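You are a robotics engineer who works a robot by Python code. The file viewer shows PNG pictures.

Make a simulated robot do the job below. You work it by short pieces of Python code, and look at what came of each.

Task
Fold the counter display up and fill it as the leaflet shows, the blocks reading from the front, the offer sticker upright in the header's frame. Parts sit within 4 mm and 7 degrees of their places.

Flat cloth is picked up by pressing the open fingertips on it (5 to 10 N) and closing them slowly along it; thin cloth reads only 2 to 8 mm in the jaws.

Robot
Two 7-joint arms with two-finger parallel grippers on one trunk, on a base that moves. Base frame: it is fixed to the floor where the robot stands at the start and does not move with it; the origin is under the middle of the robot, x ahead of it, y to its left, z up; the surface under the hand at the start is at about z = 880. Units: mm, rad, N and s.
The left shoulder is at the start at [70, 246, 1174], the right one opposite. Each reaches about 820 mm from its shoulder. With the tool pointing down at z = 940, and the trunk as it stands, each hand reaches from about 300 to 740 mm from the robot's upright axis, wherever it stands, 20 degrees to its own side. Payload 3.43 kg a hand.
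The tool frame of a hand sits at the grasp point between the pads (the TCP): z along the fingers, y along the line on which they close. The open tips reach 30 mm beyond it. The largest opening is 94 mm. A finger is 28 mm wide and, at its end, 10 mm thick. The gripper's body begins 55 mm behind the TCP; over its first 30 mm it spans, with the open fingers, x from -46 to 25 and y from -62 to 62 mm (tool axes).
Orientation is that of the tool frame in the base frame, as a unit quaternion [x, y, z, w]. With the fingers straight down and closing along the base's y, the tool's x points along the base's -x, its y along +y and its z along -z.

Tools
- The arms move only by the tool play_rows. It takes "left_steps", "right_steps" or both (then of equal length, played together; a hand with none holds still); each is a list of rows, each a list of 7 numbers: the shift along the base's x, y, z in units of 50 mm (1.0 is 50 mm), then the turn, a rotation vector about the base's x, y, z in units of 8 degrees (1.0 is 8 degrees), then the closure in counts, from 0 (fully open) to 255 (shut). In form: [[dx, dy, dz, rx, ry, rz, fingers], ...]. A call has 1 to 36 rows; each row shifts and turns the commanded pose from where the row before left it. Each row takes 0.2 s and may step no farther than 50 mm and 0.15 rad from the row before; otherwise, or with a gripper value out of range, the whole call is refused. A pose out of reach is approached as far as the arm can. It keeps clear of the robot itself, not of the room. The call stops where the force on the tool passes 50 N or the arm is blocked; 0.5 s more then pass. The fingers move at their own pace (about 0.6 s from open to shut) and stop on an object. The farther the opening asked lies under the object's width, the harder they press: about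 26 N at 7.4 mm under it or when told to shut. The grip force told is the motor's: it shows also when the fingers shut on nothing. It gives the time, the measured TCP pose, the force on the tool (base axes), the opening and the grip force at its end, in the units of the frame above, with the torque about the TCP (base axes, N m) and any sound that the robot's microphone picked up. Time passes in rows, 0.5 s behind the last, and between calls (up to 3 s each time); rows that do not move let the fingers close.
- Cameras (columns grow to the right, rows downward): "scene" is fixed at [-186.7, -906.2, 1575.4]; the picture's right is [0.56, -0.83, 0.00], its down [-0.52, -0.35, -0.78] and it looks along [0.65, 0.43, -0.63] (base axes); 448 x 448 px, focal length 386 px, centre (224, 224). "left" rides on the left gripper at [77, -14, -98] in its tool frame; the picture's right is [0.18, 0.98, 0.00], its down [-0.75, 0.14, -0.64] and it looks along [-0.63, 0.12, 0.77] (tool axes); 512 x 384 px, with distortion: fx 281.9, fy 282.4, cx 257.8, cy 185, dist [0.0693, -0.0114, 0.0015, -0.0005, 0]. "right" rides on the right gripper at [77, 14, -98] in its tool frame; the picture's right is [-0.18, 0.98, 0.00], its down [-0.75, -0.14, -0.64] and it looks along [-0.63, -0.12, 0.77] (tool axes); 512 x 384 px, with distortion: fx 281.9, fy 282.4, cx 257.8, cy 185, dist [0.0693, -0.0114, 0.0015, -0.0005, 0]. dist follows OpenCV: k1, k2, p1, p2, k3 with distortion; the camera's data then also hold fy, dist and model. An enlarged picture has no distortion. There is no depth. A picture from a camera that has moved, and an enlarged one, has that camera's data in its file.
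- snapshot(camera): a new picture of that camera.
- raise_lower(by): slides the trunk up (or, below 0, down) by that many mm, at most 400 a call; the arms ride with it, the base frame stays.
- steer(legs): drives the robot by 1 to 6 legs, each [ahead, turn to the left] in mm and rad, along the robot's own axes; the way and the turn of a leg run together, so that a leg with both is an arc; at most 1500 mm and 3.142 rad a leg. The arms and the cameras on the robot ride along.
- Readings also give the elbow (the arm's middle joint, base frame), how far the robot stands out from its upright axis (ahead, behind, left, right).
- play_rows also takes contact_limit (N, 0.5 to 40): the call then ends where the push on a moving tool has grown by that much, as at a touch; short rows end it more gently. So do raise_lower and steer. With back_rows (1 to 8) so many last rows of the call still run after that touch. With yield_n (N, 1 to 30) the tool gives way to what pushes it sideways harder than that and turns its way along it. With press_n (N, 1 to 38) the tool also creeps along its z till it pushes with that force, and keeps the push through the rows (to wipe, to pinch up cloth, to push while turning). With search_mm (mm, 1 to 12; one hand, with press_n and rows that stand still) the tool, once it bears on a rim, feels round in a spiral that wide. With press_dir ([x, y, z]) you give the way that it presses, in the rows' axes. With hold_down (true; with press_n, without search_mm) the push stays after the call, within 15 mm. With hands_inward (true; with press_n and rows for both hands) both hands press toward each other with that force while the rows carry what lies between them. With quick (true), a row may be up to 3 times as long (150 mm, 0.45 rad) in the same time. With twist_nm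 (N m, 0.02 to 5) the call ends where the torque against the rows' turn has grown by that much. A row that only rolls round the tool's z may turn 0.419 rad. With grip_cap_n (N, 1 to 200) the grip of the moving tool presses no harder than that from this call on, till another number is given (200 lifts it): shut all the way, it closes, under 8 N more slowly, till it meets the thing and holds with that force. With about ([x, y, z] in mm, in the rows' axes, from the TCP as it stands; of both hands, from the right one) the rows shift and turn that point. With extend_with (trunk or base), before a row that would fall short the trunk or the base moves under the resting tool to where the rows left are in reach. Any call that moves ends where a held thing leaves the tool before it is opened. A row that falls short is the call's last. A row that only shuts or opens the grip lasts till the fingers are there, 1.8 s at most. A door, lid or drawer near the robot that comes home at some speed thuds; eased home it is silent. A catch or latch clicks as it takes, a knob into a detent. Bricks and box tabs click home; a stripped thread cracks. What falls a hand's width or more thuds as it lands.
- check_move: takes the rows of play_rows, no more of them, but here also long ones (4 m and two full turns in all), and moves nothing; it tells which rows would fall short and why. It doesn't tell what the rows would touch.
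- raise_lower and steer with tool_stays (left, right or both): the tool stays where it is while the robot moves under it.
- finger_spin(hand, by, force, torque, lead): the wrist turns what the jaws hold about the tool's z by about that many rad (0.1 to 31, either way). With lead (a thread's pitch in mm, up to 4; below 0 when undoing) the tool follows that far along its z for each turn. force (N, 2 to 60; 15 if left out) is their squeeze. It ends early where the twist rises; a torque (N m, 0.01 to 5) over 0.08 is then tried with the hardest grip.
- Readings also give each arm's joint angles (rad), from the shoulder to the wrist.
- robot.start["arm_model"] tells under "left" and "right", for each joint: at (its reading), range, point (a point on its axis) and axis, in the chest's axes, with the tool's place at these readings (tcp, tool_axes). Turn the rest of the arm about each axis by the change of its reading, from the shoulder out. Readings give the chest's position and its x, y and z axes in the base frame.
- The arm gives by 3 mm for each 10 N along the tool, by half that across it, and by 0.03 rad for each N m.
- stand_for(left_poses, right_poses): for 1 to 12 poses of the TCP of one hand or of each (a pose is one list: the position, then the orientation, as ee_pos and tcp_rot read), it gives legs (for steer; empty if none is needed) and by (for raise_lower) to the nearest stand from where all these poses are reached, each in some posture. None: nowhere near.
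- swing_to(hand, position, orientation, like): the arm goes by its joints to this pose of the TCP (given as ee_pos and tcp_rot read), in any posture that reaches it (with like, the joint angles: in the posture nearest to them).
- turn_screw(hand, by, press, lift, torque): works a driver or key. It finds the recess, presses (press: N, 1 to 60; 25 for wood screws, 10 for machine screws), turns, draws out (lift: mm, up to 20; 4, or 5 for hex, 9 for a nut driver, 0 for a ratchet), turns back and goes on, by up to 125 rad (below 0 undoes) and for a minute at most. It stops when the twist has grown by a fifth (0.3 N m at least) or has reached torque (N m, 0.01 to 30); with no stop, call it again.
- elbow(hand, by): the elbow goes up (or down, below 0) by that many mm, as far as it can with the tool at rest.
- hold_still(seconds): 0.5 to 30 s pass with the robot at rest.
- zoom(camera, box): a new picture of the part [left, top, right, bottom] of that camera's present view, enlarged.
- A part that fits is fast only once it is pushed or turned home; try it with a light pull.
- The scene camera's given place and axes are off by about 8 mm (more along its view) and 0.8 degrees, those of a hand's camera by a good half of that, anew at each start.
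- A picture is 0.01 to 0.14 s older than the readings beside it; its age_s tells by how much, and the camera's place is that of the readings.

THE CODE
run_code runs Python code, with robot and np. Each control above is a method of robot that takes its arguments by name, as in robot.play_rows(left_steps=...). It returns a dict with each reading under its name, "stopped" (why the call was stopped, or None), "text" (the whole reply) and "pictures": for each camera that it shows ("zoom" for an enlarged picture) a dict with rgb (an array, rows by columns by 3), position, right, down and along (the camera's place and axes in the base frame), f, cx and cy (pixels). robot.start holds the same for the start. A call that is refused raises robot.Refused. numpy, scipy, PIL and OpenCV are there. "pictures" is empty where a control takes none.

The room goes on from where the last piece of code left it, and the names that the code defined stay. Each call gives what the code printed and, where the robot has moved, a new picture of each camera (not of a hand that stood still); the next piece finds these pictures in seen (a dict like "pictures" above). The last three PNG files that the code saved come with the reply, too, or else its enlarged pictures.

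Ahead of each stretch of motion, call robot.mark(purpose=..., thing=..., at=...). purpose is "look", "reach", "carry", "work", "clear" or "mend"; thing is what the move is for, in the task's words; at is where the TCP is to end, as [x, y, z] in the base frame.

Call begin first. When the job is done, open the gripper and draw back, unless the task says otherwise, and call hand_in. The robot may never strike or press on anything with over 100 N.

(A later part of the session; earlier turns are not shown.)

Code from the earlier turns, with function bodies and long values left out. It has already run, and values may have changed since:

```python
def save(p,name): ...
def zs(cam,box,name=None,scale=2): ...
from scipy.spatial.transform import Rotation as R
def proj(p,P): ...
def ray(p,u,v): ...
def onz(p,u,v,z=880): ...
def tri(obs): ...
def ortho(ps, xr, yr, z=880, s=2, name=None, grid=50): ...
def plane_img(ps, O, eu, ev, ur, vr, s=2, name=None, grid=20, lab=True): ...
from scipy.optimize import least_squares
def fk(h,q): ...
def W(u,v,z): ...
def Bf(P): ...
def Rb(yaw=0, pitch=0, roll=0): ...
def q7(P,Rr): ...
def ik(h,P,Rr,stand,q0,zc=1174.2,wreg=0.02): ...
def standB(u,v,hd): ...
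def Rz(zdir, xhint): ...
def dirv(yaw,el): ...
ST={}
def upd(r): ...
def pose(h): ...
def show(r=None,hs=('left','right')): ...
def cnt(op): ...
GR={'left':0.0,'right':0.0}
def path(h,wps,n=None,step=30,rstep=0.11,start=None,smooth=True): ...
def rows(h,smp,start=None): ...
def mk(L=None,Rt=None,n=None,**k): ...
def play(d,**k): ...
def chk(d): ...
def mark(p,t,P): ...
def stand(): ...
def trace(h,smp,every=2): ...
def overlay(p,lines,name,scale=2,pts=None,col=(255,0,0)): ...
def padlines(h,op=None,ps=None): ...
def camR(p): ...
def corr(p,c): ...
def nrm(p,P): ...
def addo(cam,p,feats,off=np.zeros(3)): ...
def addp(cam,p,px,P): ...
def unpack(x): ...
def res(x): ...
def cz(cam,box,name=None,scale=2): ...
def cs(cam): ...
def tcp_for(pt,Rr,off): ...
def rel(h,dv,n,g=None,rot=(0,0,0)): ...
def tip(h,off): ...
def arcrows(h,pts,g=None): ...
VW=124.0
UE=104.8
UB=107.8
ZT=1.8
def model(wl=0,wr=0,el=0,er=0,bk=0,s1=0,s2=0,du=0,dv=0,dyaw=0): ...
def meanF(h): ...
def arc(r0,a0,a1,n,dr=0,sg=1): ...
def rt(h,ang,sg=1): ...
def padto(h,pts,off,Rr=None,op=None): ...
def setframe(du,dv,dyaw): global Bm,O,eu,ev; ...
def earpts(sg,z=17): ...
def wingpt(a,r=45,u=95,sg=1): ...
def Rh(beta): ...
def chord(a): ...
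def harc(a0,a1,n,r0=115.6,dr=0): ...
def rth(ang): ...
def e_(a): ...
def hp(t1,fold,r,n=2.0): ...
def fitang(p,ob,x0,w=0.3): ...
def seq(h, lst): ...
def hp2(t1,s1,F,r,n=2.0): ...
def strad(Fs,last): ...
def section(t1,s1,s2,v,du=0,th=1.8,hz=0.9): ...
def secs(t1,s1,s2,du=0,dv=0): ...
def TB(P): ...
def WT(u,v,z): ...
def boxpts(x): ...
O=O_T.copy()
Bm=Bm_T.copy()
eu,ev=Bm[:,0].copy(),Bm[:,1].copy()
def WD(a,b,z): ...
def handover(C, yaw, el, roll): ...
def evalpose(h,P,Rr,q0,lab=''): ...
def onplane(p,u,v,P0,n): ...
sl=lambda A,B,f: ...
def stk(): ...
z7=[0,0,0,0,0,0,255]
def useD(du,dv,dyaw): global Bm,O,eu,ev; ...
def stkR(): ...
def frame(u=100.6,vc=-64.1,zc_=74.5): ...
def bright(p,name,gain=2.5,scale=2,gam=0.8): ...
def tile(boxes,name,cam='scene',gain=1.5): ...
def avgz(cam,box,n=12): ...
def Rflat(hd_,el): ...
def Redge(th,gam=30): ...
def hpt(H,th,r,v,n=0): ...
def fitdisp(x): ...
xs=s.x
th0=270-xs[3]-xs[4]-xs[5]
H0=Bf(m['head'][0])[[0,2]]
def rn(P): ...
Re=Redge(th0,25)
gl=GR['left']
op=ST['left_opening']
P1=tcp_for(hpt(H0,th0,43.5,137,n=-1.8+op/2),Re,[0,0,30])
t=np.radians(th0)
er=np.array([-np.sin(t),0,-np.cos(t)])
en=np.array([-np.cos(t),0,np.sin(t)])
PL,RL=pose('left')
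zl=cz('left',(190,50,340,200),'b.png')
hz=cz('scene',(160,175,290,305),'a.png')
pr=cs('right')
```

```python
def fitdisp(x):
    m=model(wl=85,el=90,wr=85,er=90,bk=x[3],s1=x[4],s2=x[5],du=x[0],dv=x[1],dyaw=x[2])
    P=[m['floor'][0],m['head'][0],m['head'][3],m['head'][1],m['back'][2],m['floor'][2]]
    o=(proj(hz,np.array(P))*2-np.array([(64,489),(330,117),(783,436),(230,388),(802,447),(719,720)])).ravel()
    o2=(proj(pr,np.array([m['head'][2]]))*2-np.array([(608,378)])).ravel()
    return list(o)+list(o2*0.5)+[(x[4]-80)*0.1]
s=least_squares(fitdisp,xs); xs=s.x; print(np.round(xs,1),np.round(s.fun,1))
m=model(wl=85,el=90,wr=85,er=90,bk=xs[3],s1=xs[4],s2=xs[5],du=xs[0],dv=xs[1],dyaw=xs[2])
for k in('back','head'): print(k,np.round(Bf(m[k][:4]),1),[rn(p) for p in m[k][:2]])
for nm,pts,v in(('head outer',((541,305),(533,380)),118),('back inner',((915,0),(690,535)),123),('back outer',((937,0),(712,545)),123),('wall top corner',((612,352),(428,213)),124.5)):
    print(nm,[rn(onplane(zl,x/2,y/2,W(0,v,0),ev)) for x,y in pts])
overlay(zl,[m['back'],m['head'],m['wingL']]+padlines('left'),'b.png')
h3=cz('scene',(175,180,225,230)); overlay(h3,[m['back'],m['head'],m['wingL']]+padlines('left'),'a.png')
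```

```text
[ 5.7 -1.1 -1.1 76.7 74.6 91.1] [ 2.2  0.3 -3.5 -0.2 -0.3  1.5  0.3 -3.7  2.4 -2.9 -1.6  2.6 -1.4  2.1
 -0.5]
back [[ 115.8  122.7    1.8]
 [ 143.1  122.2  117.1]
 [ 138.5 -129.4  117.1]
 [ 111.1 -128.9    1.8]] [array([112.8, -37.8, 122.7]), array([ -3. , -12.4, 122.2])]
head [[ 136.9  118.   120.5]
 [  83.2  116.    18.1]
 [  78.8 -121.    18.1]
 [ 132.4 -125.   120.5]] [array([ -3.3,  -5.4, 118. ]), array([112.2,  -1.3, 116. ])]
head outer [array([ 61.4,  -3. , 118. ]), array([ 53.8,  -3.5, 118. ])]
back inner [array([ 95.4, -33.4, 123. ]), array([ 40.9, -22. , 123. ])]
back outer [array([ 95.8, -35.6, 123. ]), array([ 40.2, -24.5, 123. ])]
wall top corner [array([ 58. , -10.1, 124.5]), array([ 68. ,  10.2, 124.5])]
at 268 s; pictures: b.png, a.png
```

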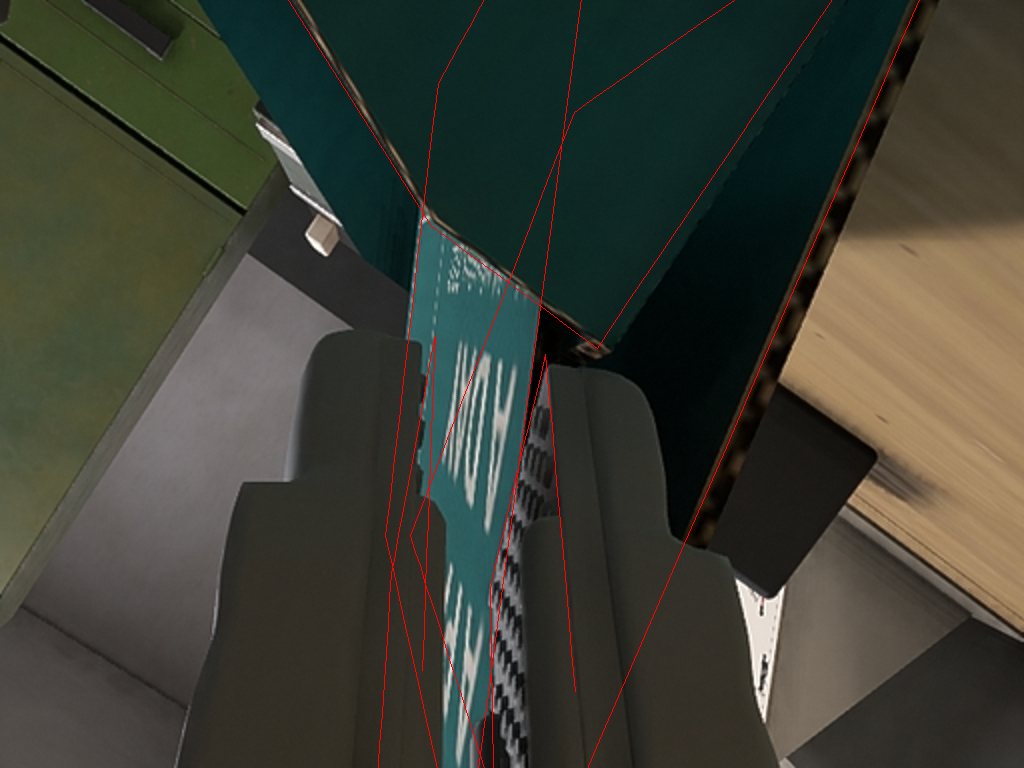

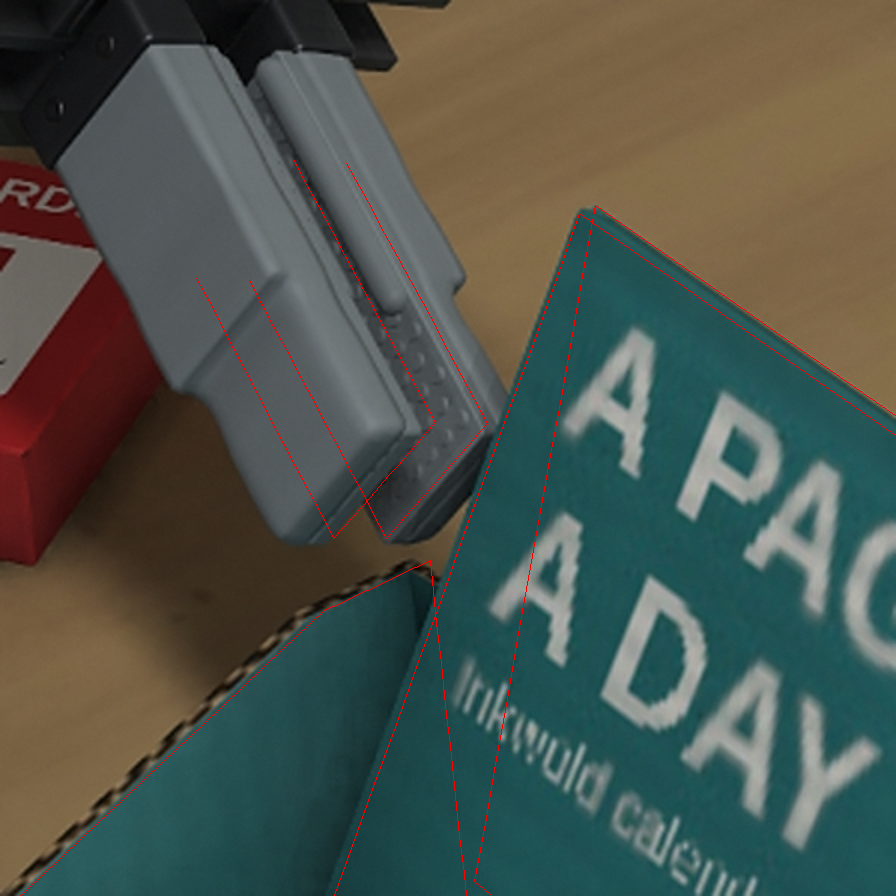

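```python
r=play(dict(left_steps=rel('left',np.array([0,3,0])-er*1.5,1)+rel('left',-er*1.7-en*5.2,2,rot=(0,1.5,0))+[[0,0,0,0,0,0,gl]]*2))
PL,RL=pose('left')
for x in(-14,14): print('finger',x,[rn(PL+RL.apply([x,y,30])) for y in(-op/2,op/2,op/2+10)])
zl=cz('left',(190,50,340,200),'b.png')
h3=cz('scene',(175,180,225,230),'a.png')
```

```text
t 268.8 stopped: None | ['left_mean force: [0.41, -0.11, -0.08]', 'right_mean force: [0.02, -1.59, 12.64]']
left uvz [118.8 155.3  93.8] z [-0.198 -0.904 -0.378] x [-0.41  0.43 -0.81] F [0.5 0.  0.2] T [0.01 0.03 0.02] op 10.7 g 0.0 q [ 2.55  2.24  0.45  2.2  -0.71 -1.33 -0.33]
finger -14 [array([ 28.6,   4.9, 122.2]), array([ 28.8,  -5.8, 122.2]), array([ 29.1, -15.8, 122.1])]
finger 14 [array([ 53.9,   5.5, 134.2]), array([ 54.2,  -5.2, 134.1]), array([ 54.4, -15.2, 134.1])]
at 269 s; pictures: scene, left, b.png, a.png
```

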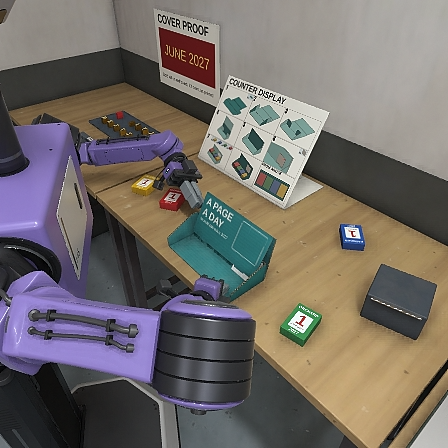

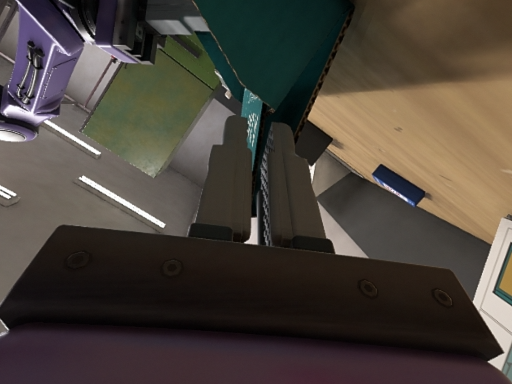

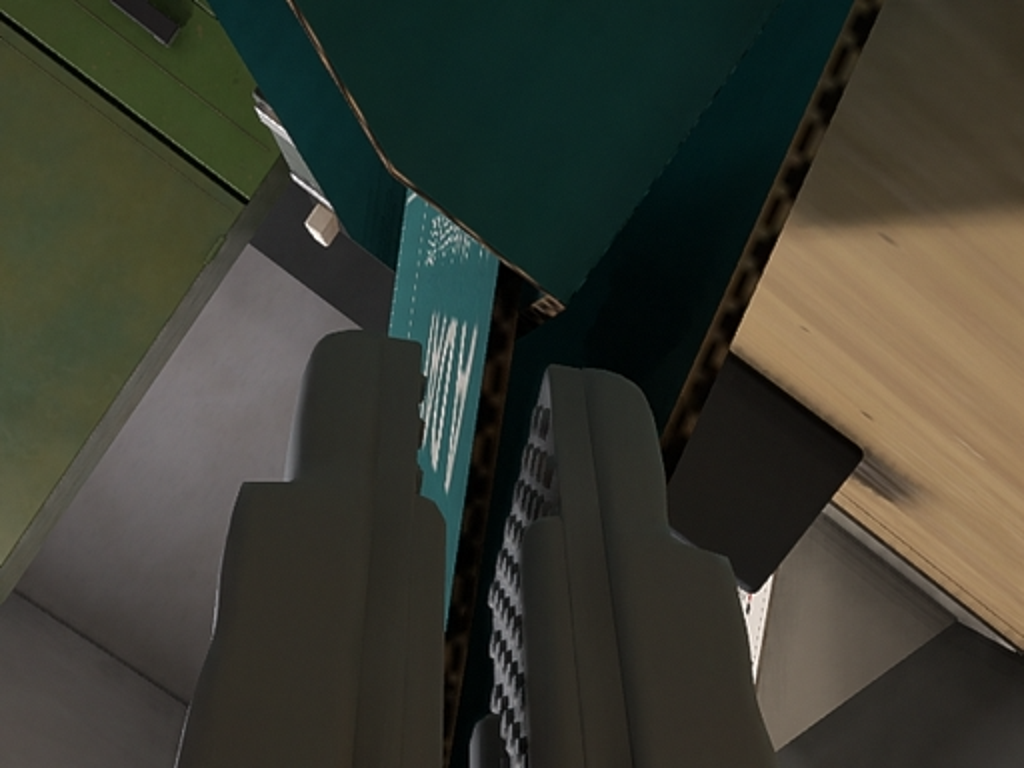

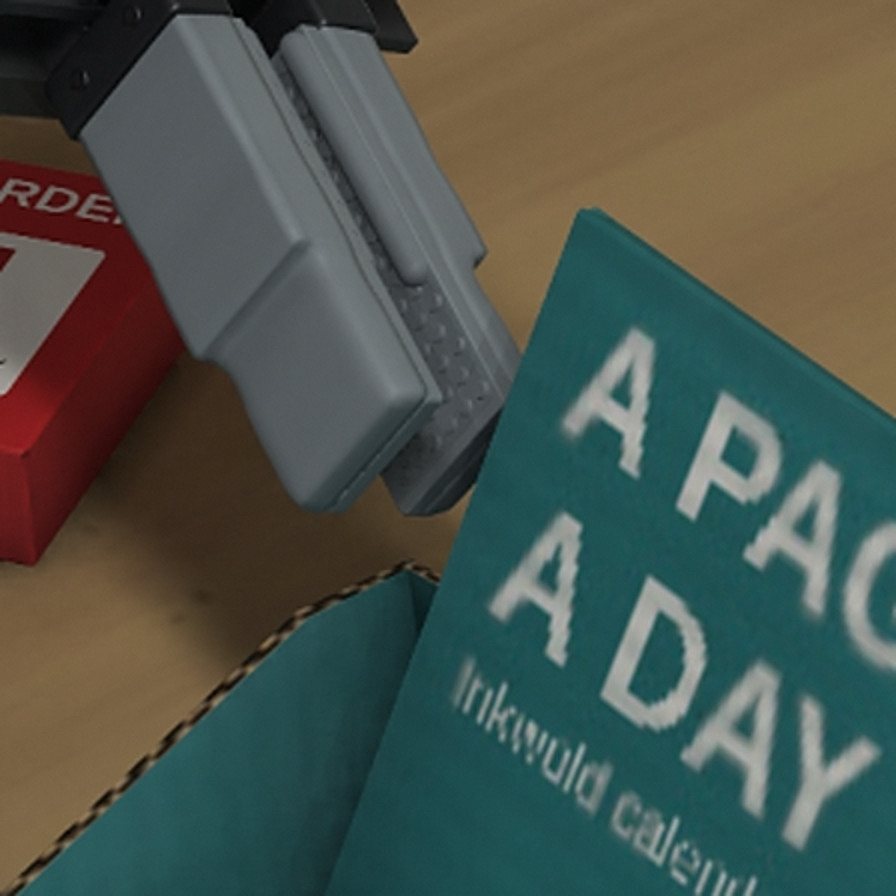

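```python
PL,RL=pose('left')
raw=robot.snapshot(camera='left')['pictures']['left']
print('cam shift vs reading',np.round(RL.inv().apply(raw['position']-PL),1))
dP=raw['position']-(PL+RL.apply([77,-14,-98])); PLc=PL+dP
for nm,pts,v in(('head outer',((496,280),(462,520)),117.5),('head inner',((518,320),(482,560)),117.5),('back inner',((855,0),(665,425)),122.5),('wall corner',((566,305),),124.5)):
    print(nm,[np.round(RL.inv().apply(onplane(zl,x/2,y/2,W(0,v,0),ev)-PLc),1) for x,y in pts],[rn(onplane(zl,x/2,y/2,W(0,v,0),ev)) for x,y in pts])
print([rn(PLc+RL.apply([x,op/2,30])) for x in(-14,14)])
```

```text
cam shift vs reading [ 75.3 -13.1 -97.5]
head outer [array([13.7,  1.4, 47. ]), array([-9.3,  2. , 36.1])] [array([ 59.7,  -1.9, 117.5]), array([ 34.3,  -3.1, 117.5])]
head inner [array([10.4,  4.4, 45.4]), array([-12.9,   4.9,  34.4])] [array([ 56.1,  -5. , 117.5]), array([ 30.3,  -6.1, 117.5])]
back inner [array([44.7, 31.5, 55.9]), array([ 5.3, 21. , 37.4])] [array([ 92.3, -31.2, 122.5]), array([ 48.6, -21.8, 122.5])]
wall corner [array([15.4,  8.2, 40. ])] [array([ 58.5,  -8.7, 124.5])]
[array([ 27.5,  -6.7, 121. ]), array([ 52.8,  -6.1, 133. ])]
at 269 s; pictures: none, as the robot has not moved
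```

```python
r=play(dict(left_steps=rel('left',np.array([0,-13.5,0])+er*1.5,6)+[[0,0,0,0,0,0,gl]]*2),contact_limit=8)
PL,RL=pose('left'); show(None,['right'])
for x in(-14,14): print('finger',x,[rn(PL+RL.apply([x,y,30])) for y in(-op/2,op/2,op/2+10)])
zl=cz('left',(190,50,340,200),'b.png')
h3=cz('scene',(175,180,225,230),'a.png'); hz=cz('scene',(160,175,290,305),'c.png')
```

```text
t 270.6 stopped: None | ['left_mean force: [0.05, 0.02, -0.07]', 'right_mean force: [0.34, -1.18, 12.97]']
left uvz [119.2 142.8  91.3] z [-0.197 -0.904 -0.379] x [-0.41  0.43 -0.81] F [ 0.3 -0.1 -0.7] T [ 0.03 -0.01  0.02] op 10.7 g 0.1 q [ 2.59  2.22  0.4   2.2  -0.74 -1.28 -0.33]
right uvz [ -5.5 -97.2  23.5] z [ 0.773  0.408 -0.486] x [-0.47  0.88 -0.  ] F [-0.2 -0.9 12. ] T [ 0.08 -0.24 -0.06] op 0.0 g 19.8 q [ 1.94  0.59  0.55  2.33 -0.76  0.74  0.46]
finger -14 [array([ 30.7,   3.4, 109.7]), array([ 31. ,  -7.3, 109.7]), array([ 31.2, -17.3, 109.6])]
finger 14 [array([ 56. ,   4. , 121.7]), array([ 56.3,  -6.7, 121.6]), array([ 56.5, -16.7, 121.6])]
at 271 s; pictures: scene, left, b.png, a.png, c.png
```

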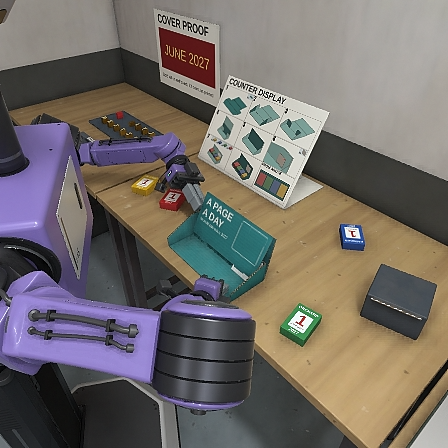

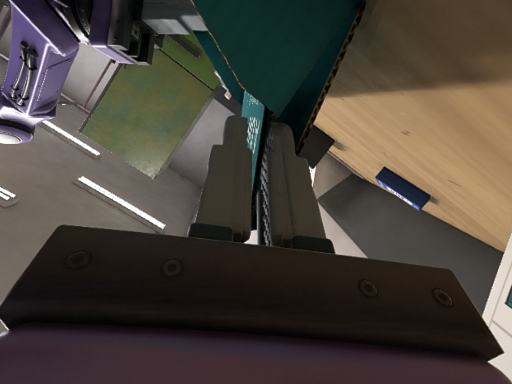

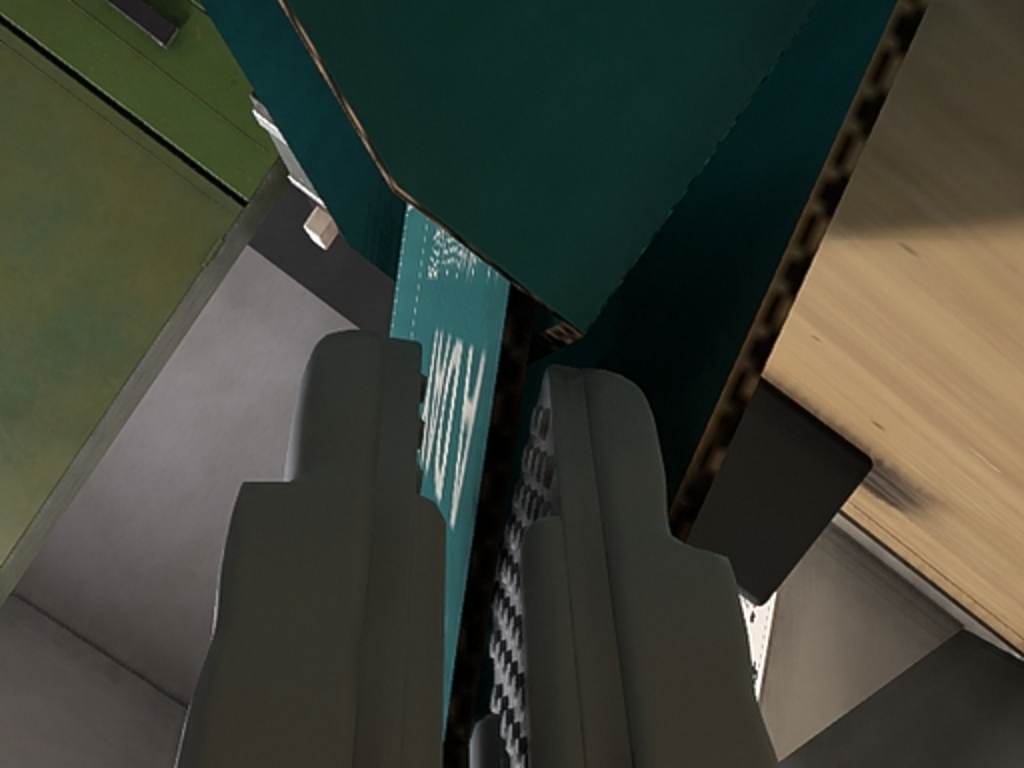

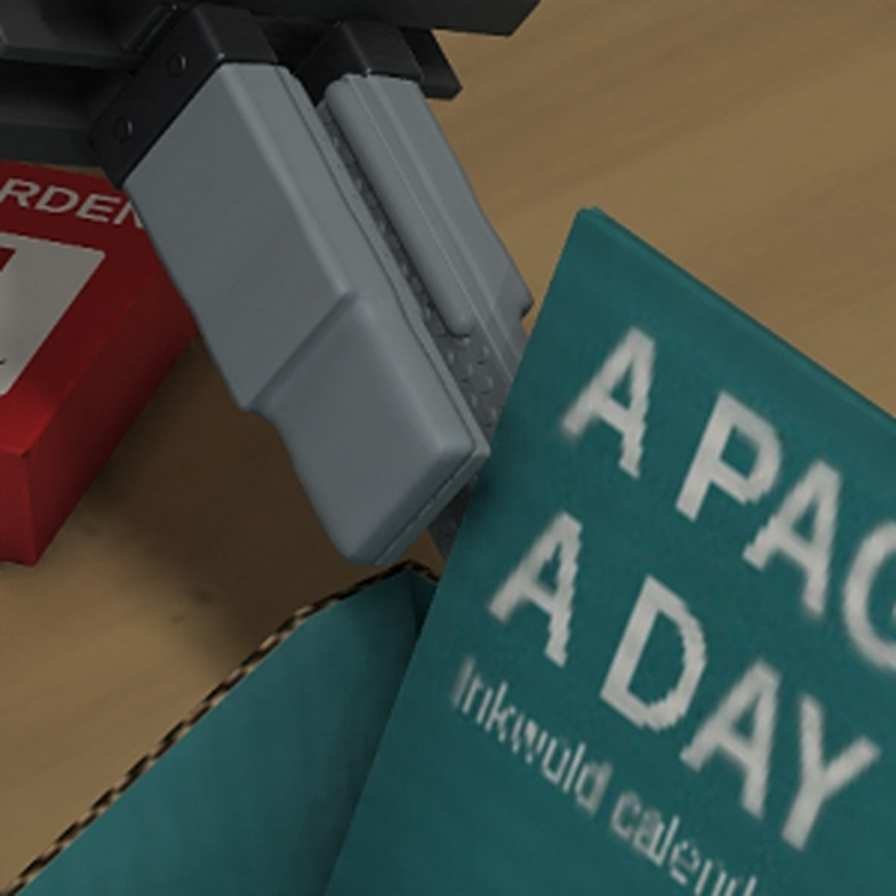

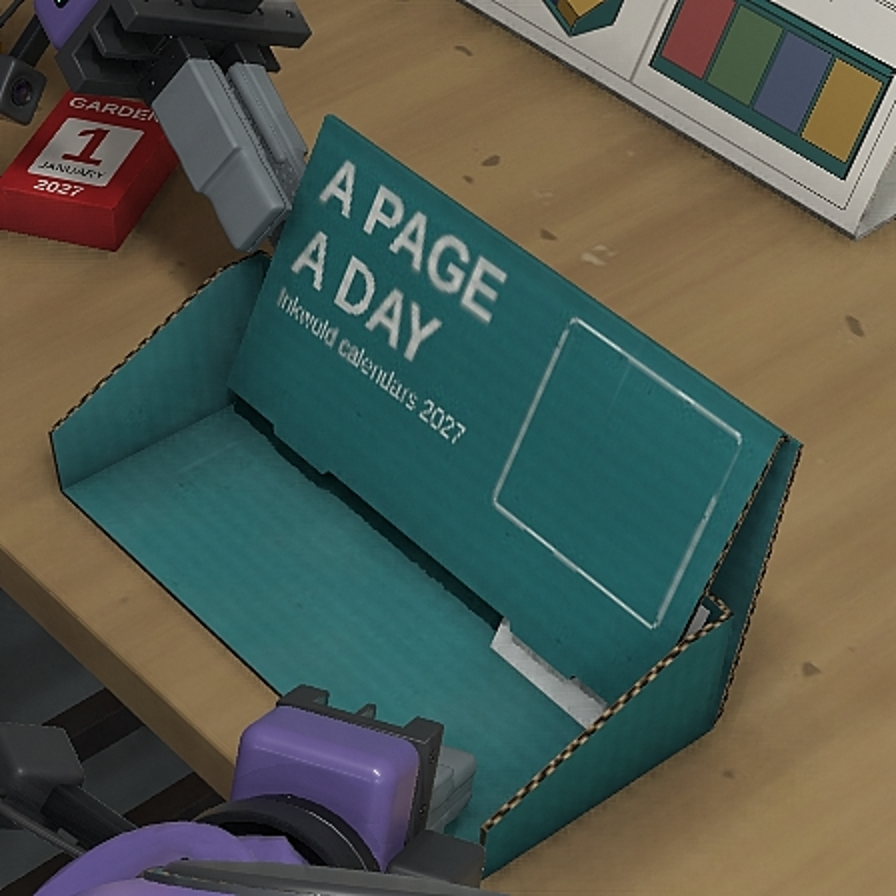

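```python
PL,RL=pose('left')
dv_=Bm.T@RL.apply([0,2.0,0])+np.array([0,-3.5,0])-er*1.2
r=play(dict(left_steps=rel('left',dv_,2)+[z7]*1),contact_limit=8)
PL,RL=pose('left'); print(tip('left',[0,0,30]))
Hs=np.array([136.5,120.5]); ths=27.6
def harc(P,Rr,H_a,th_a,H_b,th_b):
    Q=R.from_rotvec(ev*np.radians(th_b-th_a))
    return W(H_b[0],0,H_b[1])+Q.apply(P-W(H_a[0],0,H_a[1])),Q*Rr
Hf=lambda th: np.array([np.interp(th,[27.6,34,50,75,108],[136.5,135.5,129,125,124]),np.interp(th,[27.6,34,50,75,108],[120.5,121,122.5,124,125])])
G0=(PL,RL)
lst=[harc(PL,RL,Hs,ths,Hf(t_),t_)+(0,) for t_ in (30,34,38.5,43.5,49,55)]
mark('mend','counter display header',lst[-1][0])
r=play(dict(left_steps=seq('left',lst)+[z7]*2),contact_limit=15); show(None,['right'])
hz=cz('scene',(150,165,290,305),'a.png'); pr=cs('right'); overlay(pr,[],'c.png'); zl=cz('left',(150,0,400,220),'b.png')
```

```text
t 272.0 stopped: None | []
left uvz [121.6 138.1  90.1] z [-0.2   -0.904 -0.378] x [-0.41  0.43 -0.8 ] F [-0.2  1.1 -0.4] T [0.02 0.04 0.01] op 2.2 g 26.5 q [ 2.61  2.21  0.37  2.19 -0.75 -1.27 -0.33]
[115.61 111.02  78.75]
t 273.9 stopped: None | ['left_mean force: [1.88, 2.83, -0.8]', 'right_mean force: [-1.55, -1.84, 12.44]']
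left uvz [ 99.7 138.8 104.4] z [-0.352 -0.903 -0.247] x [-0.74  0.43 -0.52] F [ 1.1  3.3 -1.2] T [ 0.02 -0.01 -0.04] op 2.0 g 26.0 q [ 2.59  2.11  0.33  2.15 -0.45 -1.32 -0.05]
right uvz [ -5.8 -97.2  23.6] z [ 0.772  0.408 -0.487] x [-0.47  0.88 -0.01] F [ 0.1 -1.5 12.7] T [ 0.08 -0.23  0.03] op 0.0 g 20.5 q [ 1.94  0.59  0.55  2.33 -0.76  0.74  0.46]
at 274 s; pictures: scene, left, a.png, c.png, b.png
```

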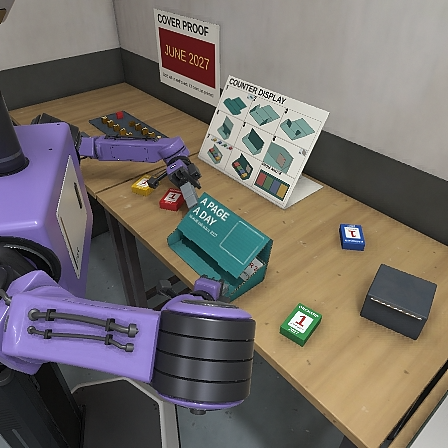

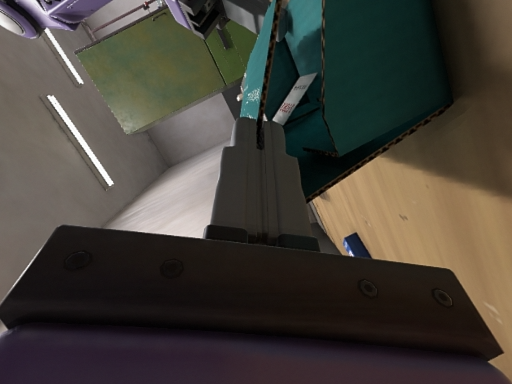

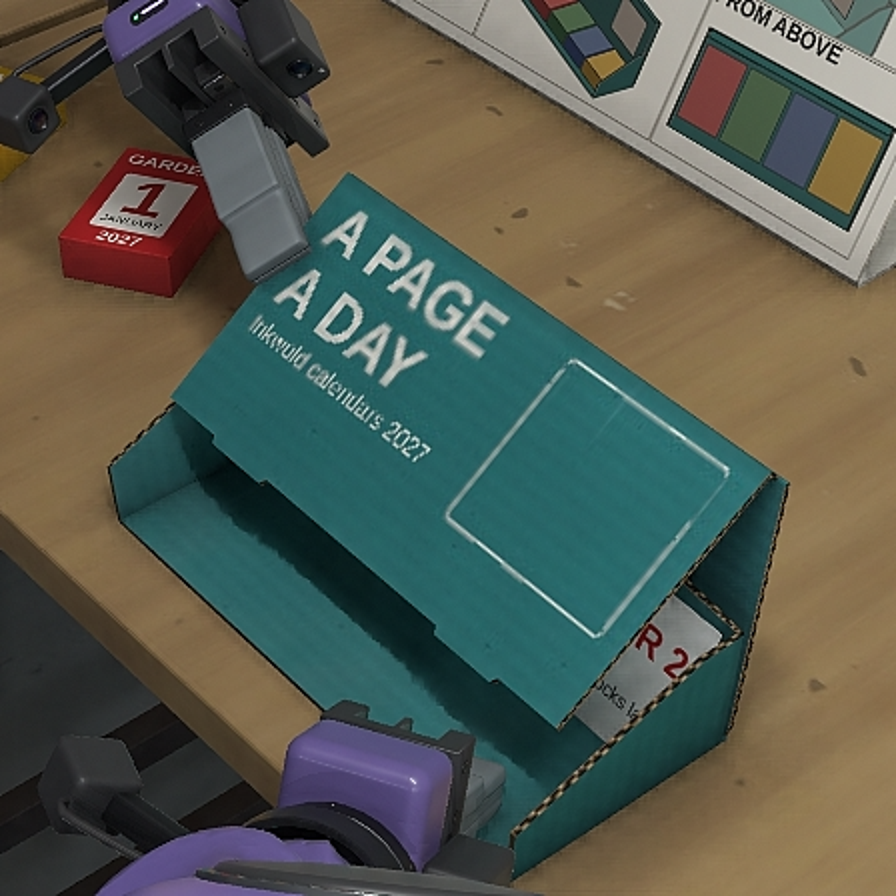

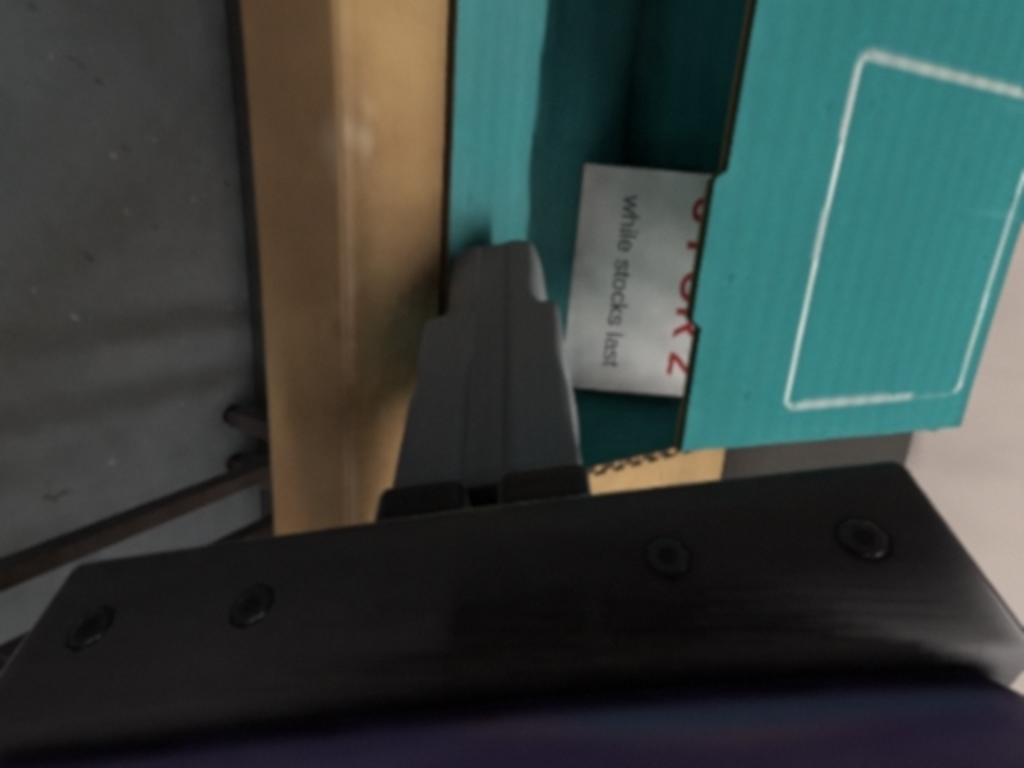

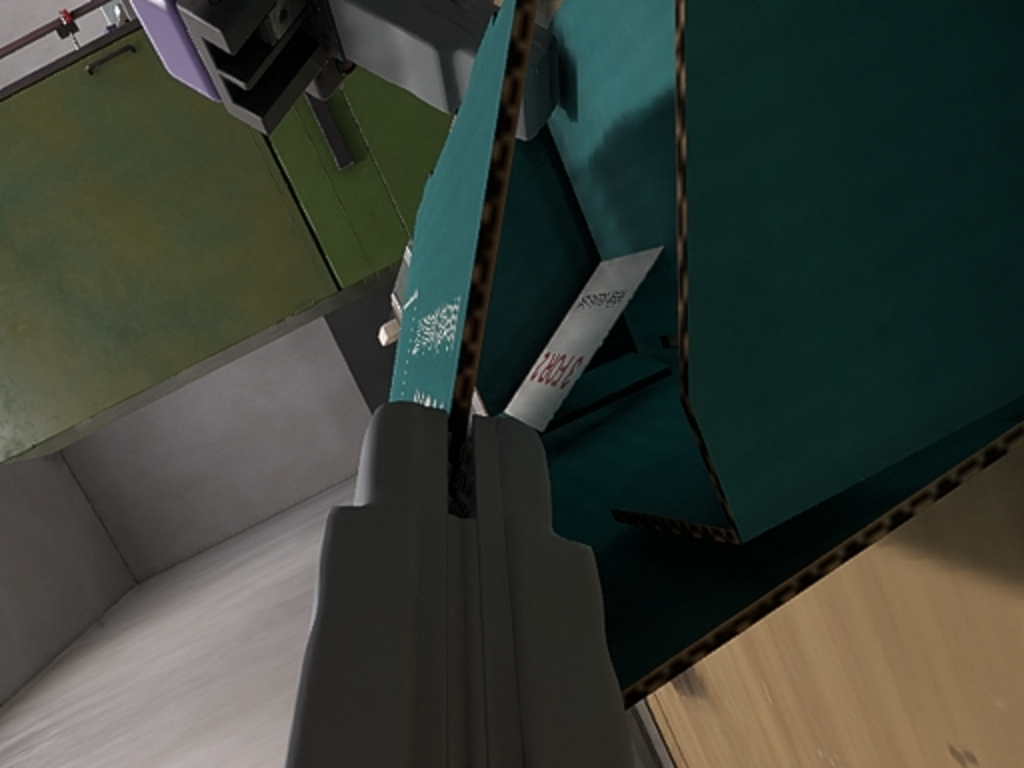

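```python
ax=Bm@np.array([np.sin(np.radians(1.1)),np.cos(np.radians(1.1)),0])
def harc(P,Rr,H_a,th_a,H_b,th_b):
    Q=R.from_rotvec(ax*np.radians(th_b-th_a))
    return W(H_b[0],115,H_b[1])+Q.apply(P-W(H_a[0],115,H_a[1])),Q*Rr
Hf=lambda th: np.array([np.interp(th,[55,75,100,132],[128.2,126.5,126.5,127.5]),np.interp(th,[55,75,100,132],[122.8,124,125,126])])
PL,RL=pose('left')
lst=[harc(PL,RL,Hf(55),55,Hf(t_),t_)+(0,) for t_ in (59,65,72,79,86,93,100,107,114,121,127,131)]
trace('left',lst,3)
d=dict(left_steps=seq('left',lst)+[z7]*2); c=chk(d)
mark('mend','counter display header',lst[-1][0])
r=play(d,contact_limit=15); show(None,['right'])
hz=cz('scene',(140,135,300,305),'a.png'); pr=cs('right'); overlay(pr,[],'c.png')
```

```text
0 [ 98. 139. 107.] err 0.0 marg 0.38 [ 2.54  2.04  0.34  2.14 -0.36 -1.29 -0.07] elb [-67. 548. 176.] d 355
3 [ 93. 139. 119.] err 0.0 marg 0.42 [ 2.45  1.88  0.33  2.1  -0.05 -1.27 -0.  ] elb [-44. 554. 214.] d 365
6 [ 94. 139. 132.] err 0.0 marg 0.45 [ 2.39  1.77  0.3   2.06  0.25 -1.3   0.11] elb [-25. 552. 240.] d 373
9 [ 99. 139. 145.] err 0.0 marg 0.47 [ 2.32  1.68  0.28  2.05  0.52 -1.34  0.27] elb [-12. 548. 256.] d 377
11 [103. 139. 150.] err 0.0 marg 0.47 [ 2.28  1.66  0.29  2.05  0.63 -1.36  0.35] elb [ -8. 546. 261.] d 377
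14 rows: every row is in reach
t 276.9 stopped: None | ['left_mean force: [1.44, 0.96, -0.98]', 'right_mean force: [-1.69, -1.29, 11.33]']
left uvz [103.7 138.3 148.4] z [-0.339 -0.905  0.258] x [-0.68  0.43  0.59] F [ 1.3  1.  -1.8] T [-0.02 -0.08  0.06] op 2.0 g 26.1 q [ 2.57  1.97  0.15  2.05  0.26 -1.32  0.64]
right uvz [ -6.  -97.3  24.1] z [ 0.771  0.409 -0.489] x [-0.47  0.88 -0.01] F [-0.8 -1.4 10.7] T [ 0.08 -0.13 -0.01] op 0.0 g 20.3 q [ 1.95  0.59  0.55  2.33 -0.76  0.74  0.46]
at 277 s; pictures: scene, left, a.png, c.png
```

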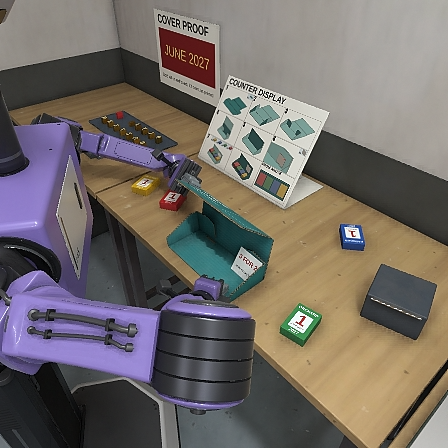

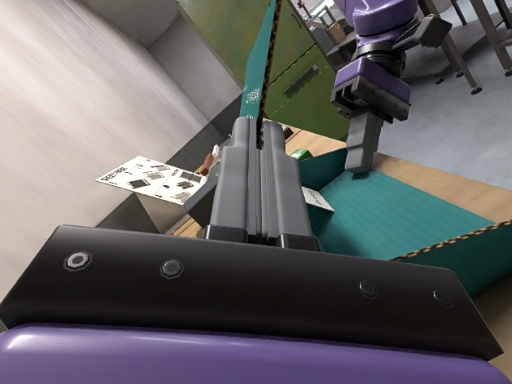

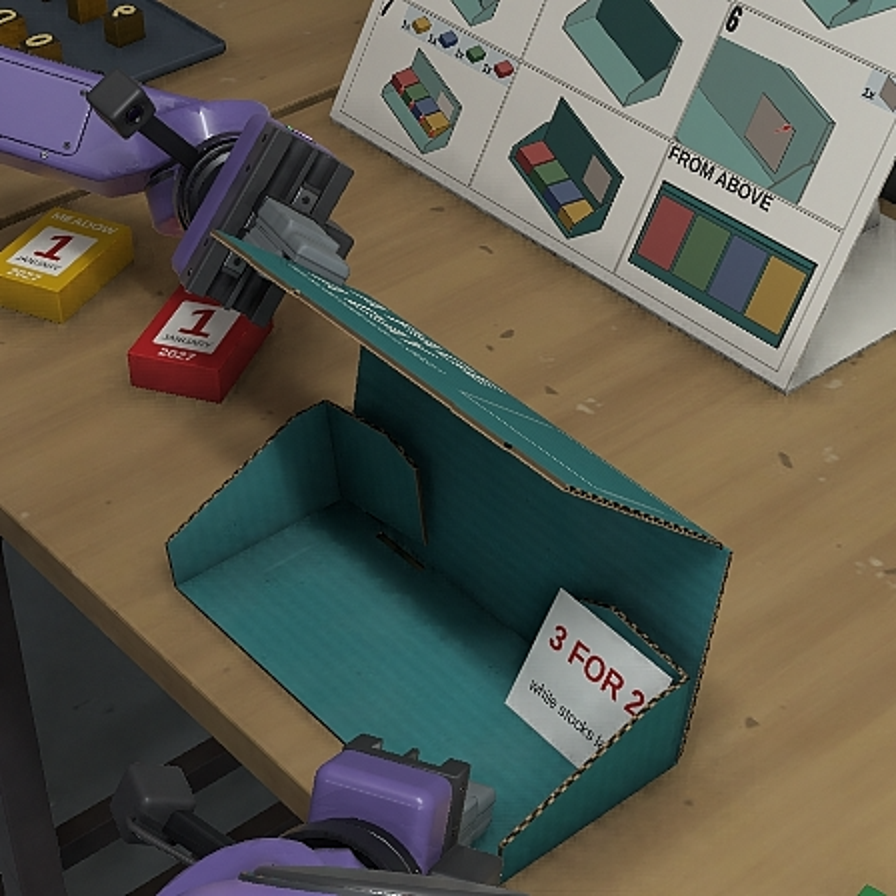

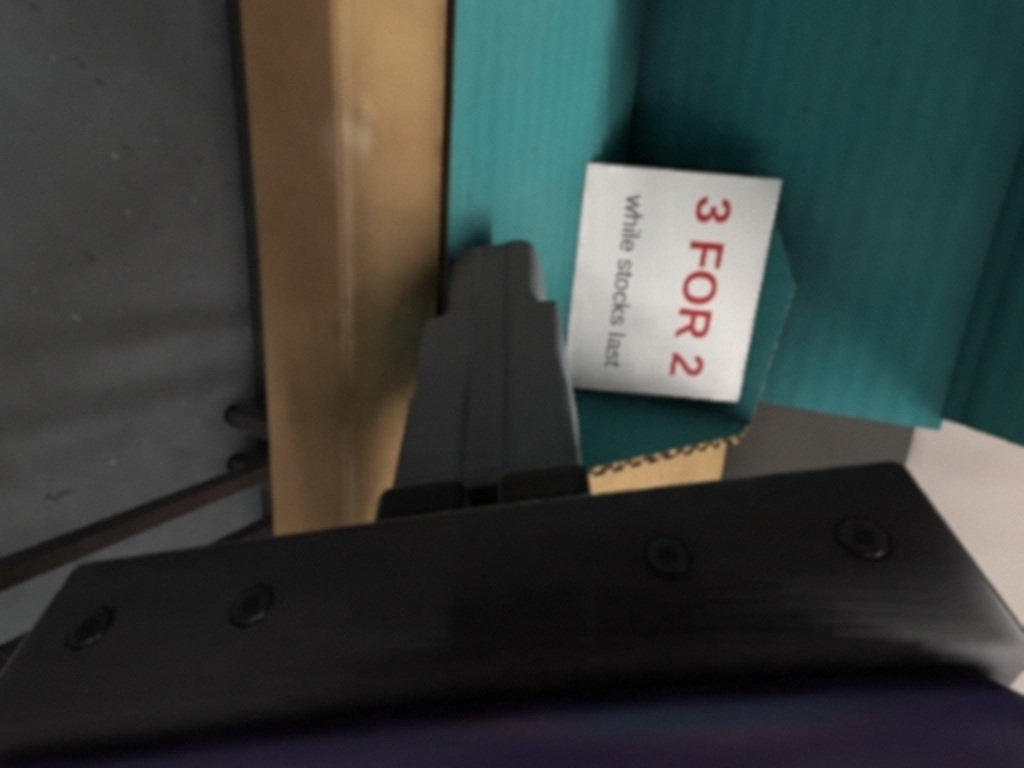

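```python
show()
pS=cz('scene',(110,80,330,300),'s.png')
pR=cs('right'); bright(pR,'r.png',1.2)
pL=cs('left'); bright(pL,'l.png',1.2)
print(O,Bm, VW,UB,UE,ZT)
```

```text
left uvz [103.7 138.3 148.4] z [-0.339 -0.905  0.258] x [-0.68  0.43  0.59] F [ 1.3  1.  -1.8] T [-0.02 -0.08  0.06] op 2.0 g 26.1 q [ 2.57  1.97  0.15  2.05  0.26 -1.32  0.64]
right uvz [ -6.  -97.3  24.1] z [ 0.771  0.409 -0.489] x [-0.47  0.88 -0.01] F [-0.8 -1.4 10.7] T [ 0.08 -0.13 -0.01] op 0.0 g 20.3 q [ 1.95  0.59  0.55  2.33 -0.76  0.74  0.46]
[ 322.60802134 -474.68136058  880.6       ] [[ 0.96493876  0.26247512  0.        ]
 [-0.26247512  0.96493876  0.        ]
 [ 0.          0.          1.        ]] 124.0 107.8 104.8 1.8
at 277 s; pictures: s.png, r.png, l.png
```

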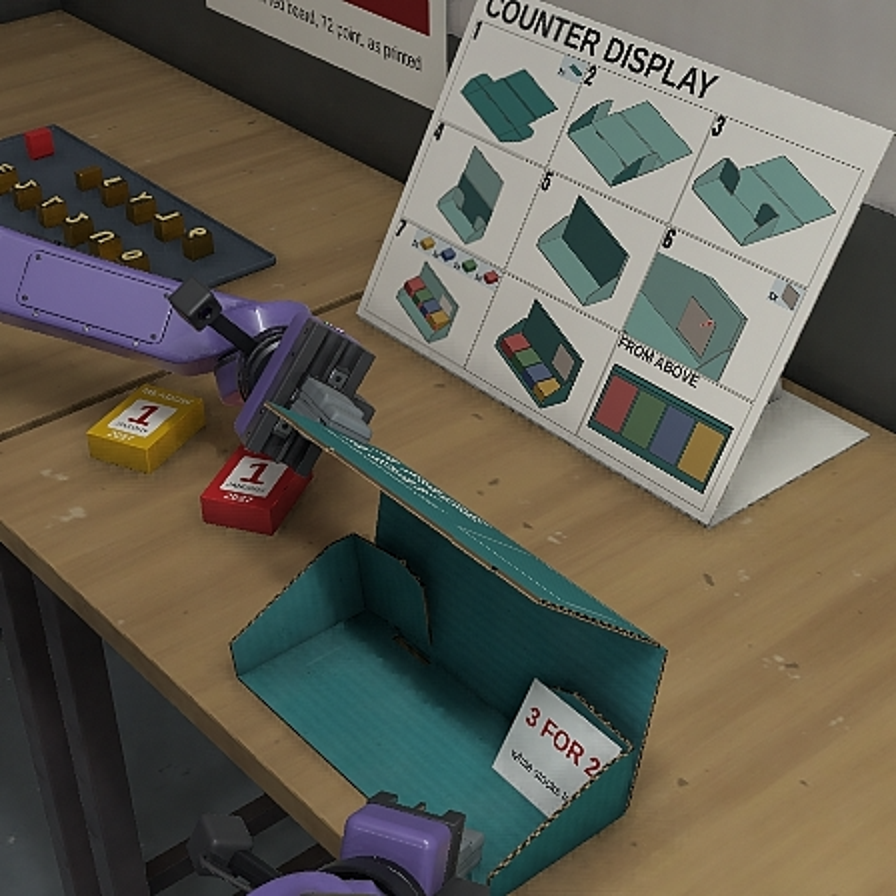

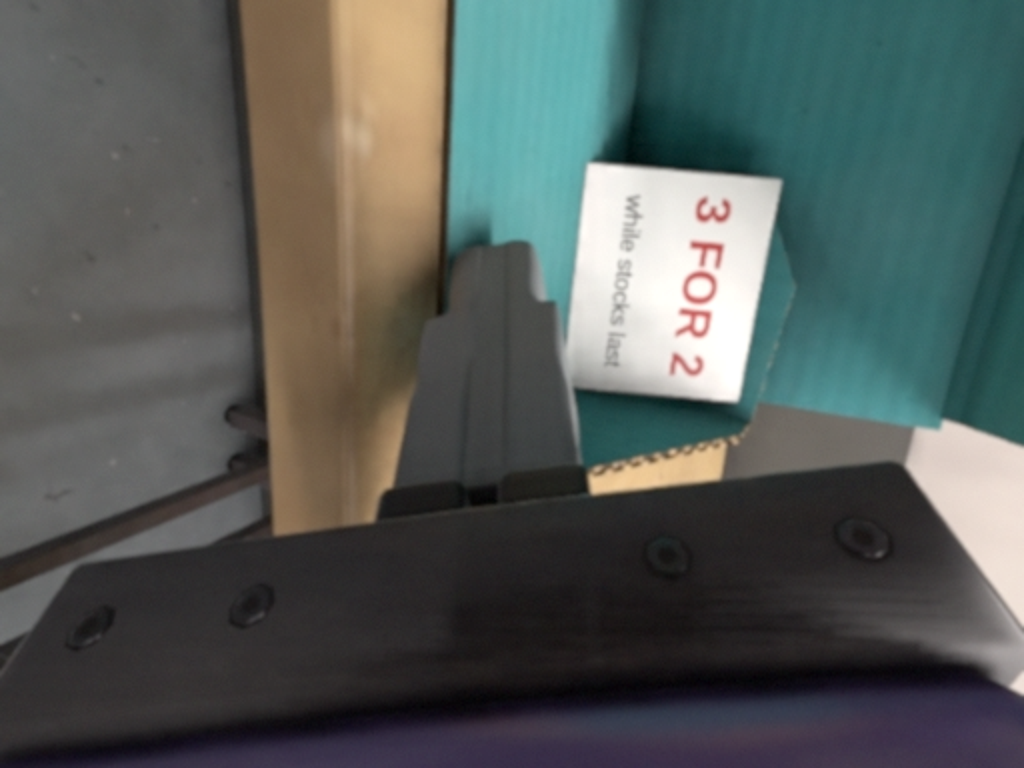

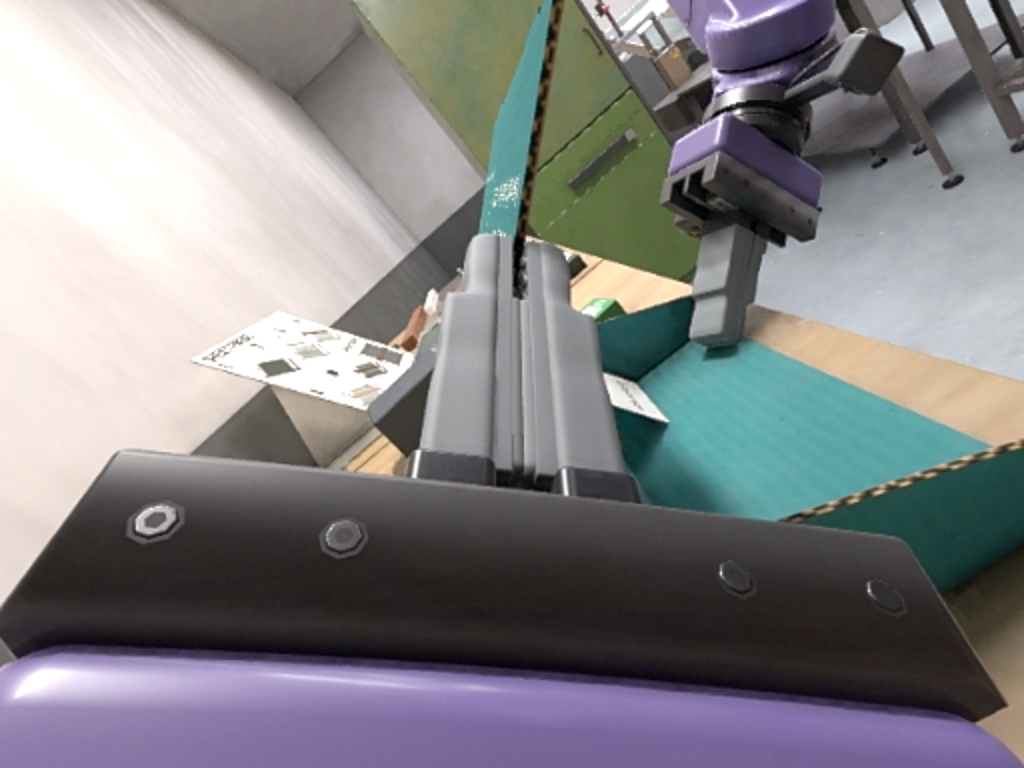

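```python
from scipy.optimize import least_squares
def stkpts(x):
    c=np.array(x[:3]); Q=R.from_euler('z',x[3],degrees=True)*R.from_euler('y',x[4],degrees=True)*R.from_euler('x',x[5],degrees=True)
    loc={'BL':(0,38,-32),'TL':(0,38,32),'TR':(0,-38,32),'BR':(0,-38,-32)}
    return {k:W(*(c+Q.apply(v))) for k,v in loc.items()}
obs=[(pR,'BL',588/2,162/2),(pR,'TL',781.5/2,178/2),(pR,'TR',740/2,402/2),(pS,'TL',537/2,679/2),(pS,'BL',493/2,769/2)]
def res(x):
    s=stkpts(x); r=[]
    for p,k,u,v in obs:
        d=ray(p,u,v); r+=list(np.cross(s[k]-p['position'],d))
    r+=[(Bf(s['BL'])[2]-3.0),(Bf(s['BR'])[2]-3.0)]
    return r
f=least_squares(res,[93,-84,30,0,29,0]); print(np.round(f.x,1),np.round(f.fun,1))
SX=f.x
for k,v in stkpts(SX).items(): print(k,np.round(Bf(v),1))
print(xs)
m=model(85,85,90,90,82,0,0,5.7,-1.1,-1.1)
s=stkpts(SX); L=[m[k] for k in('floor','wingL','wingR','earL','earR','back')]+[[s[k] for k in('BL','TL','TR','BR','BL')]]
overlay(pS,L,'s.png'); overlay(pR,L+padlines('right'),'r.png'); overlay(pL,L,'l.png')
```

```text
[ 89.7 -86.1  31.4  -2.9  29.5  -0.4] [ 0.  -1.1  0.5 -0.  -0.3  0.5 -0.5 -0.9  0.1 -0.8  0.3 -0.7 -0.3  1.1
  0.3  0.3  0.8]
BL [ 75.8 -47.6   3.3]
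TL [107.3 -48.7  59. ]
TR [ 103.7 -124.6   59.5]
BR [  72.2 -123.5    3.8]
[ 5.68523635 -1.08419267 -1.06096041 76.66627766 74.58934368 91.08599768]
at 277 s; pictures: s.png, r.png, l.png
```

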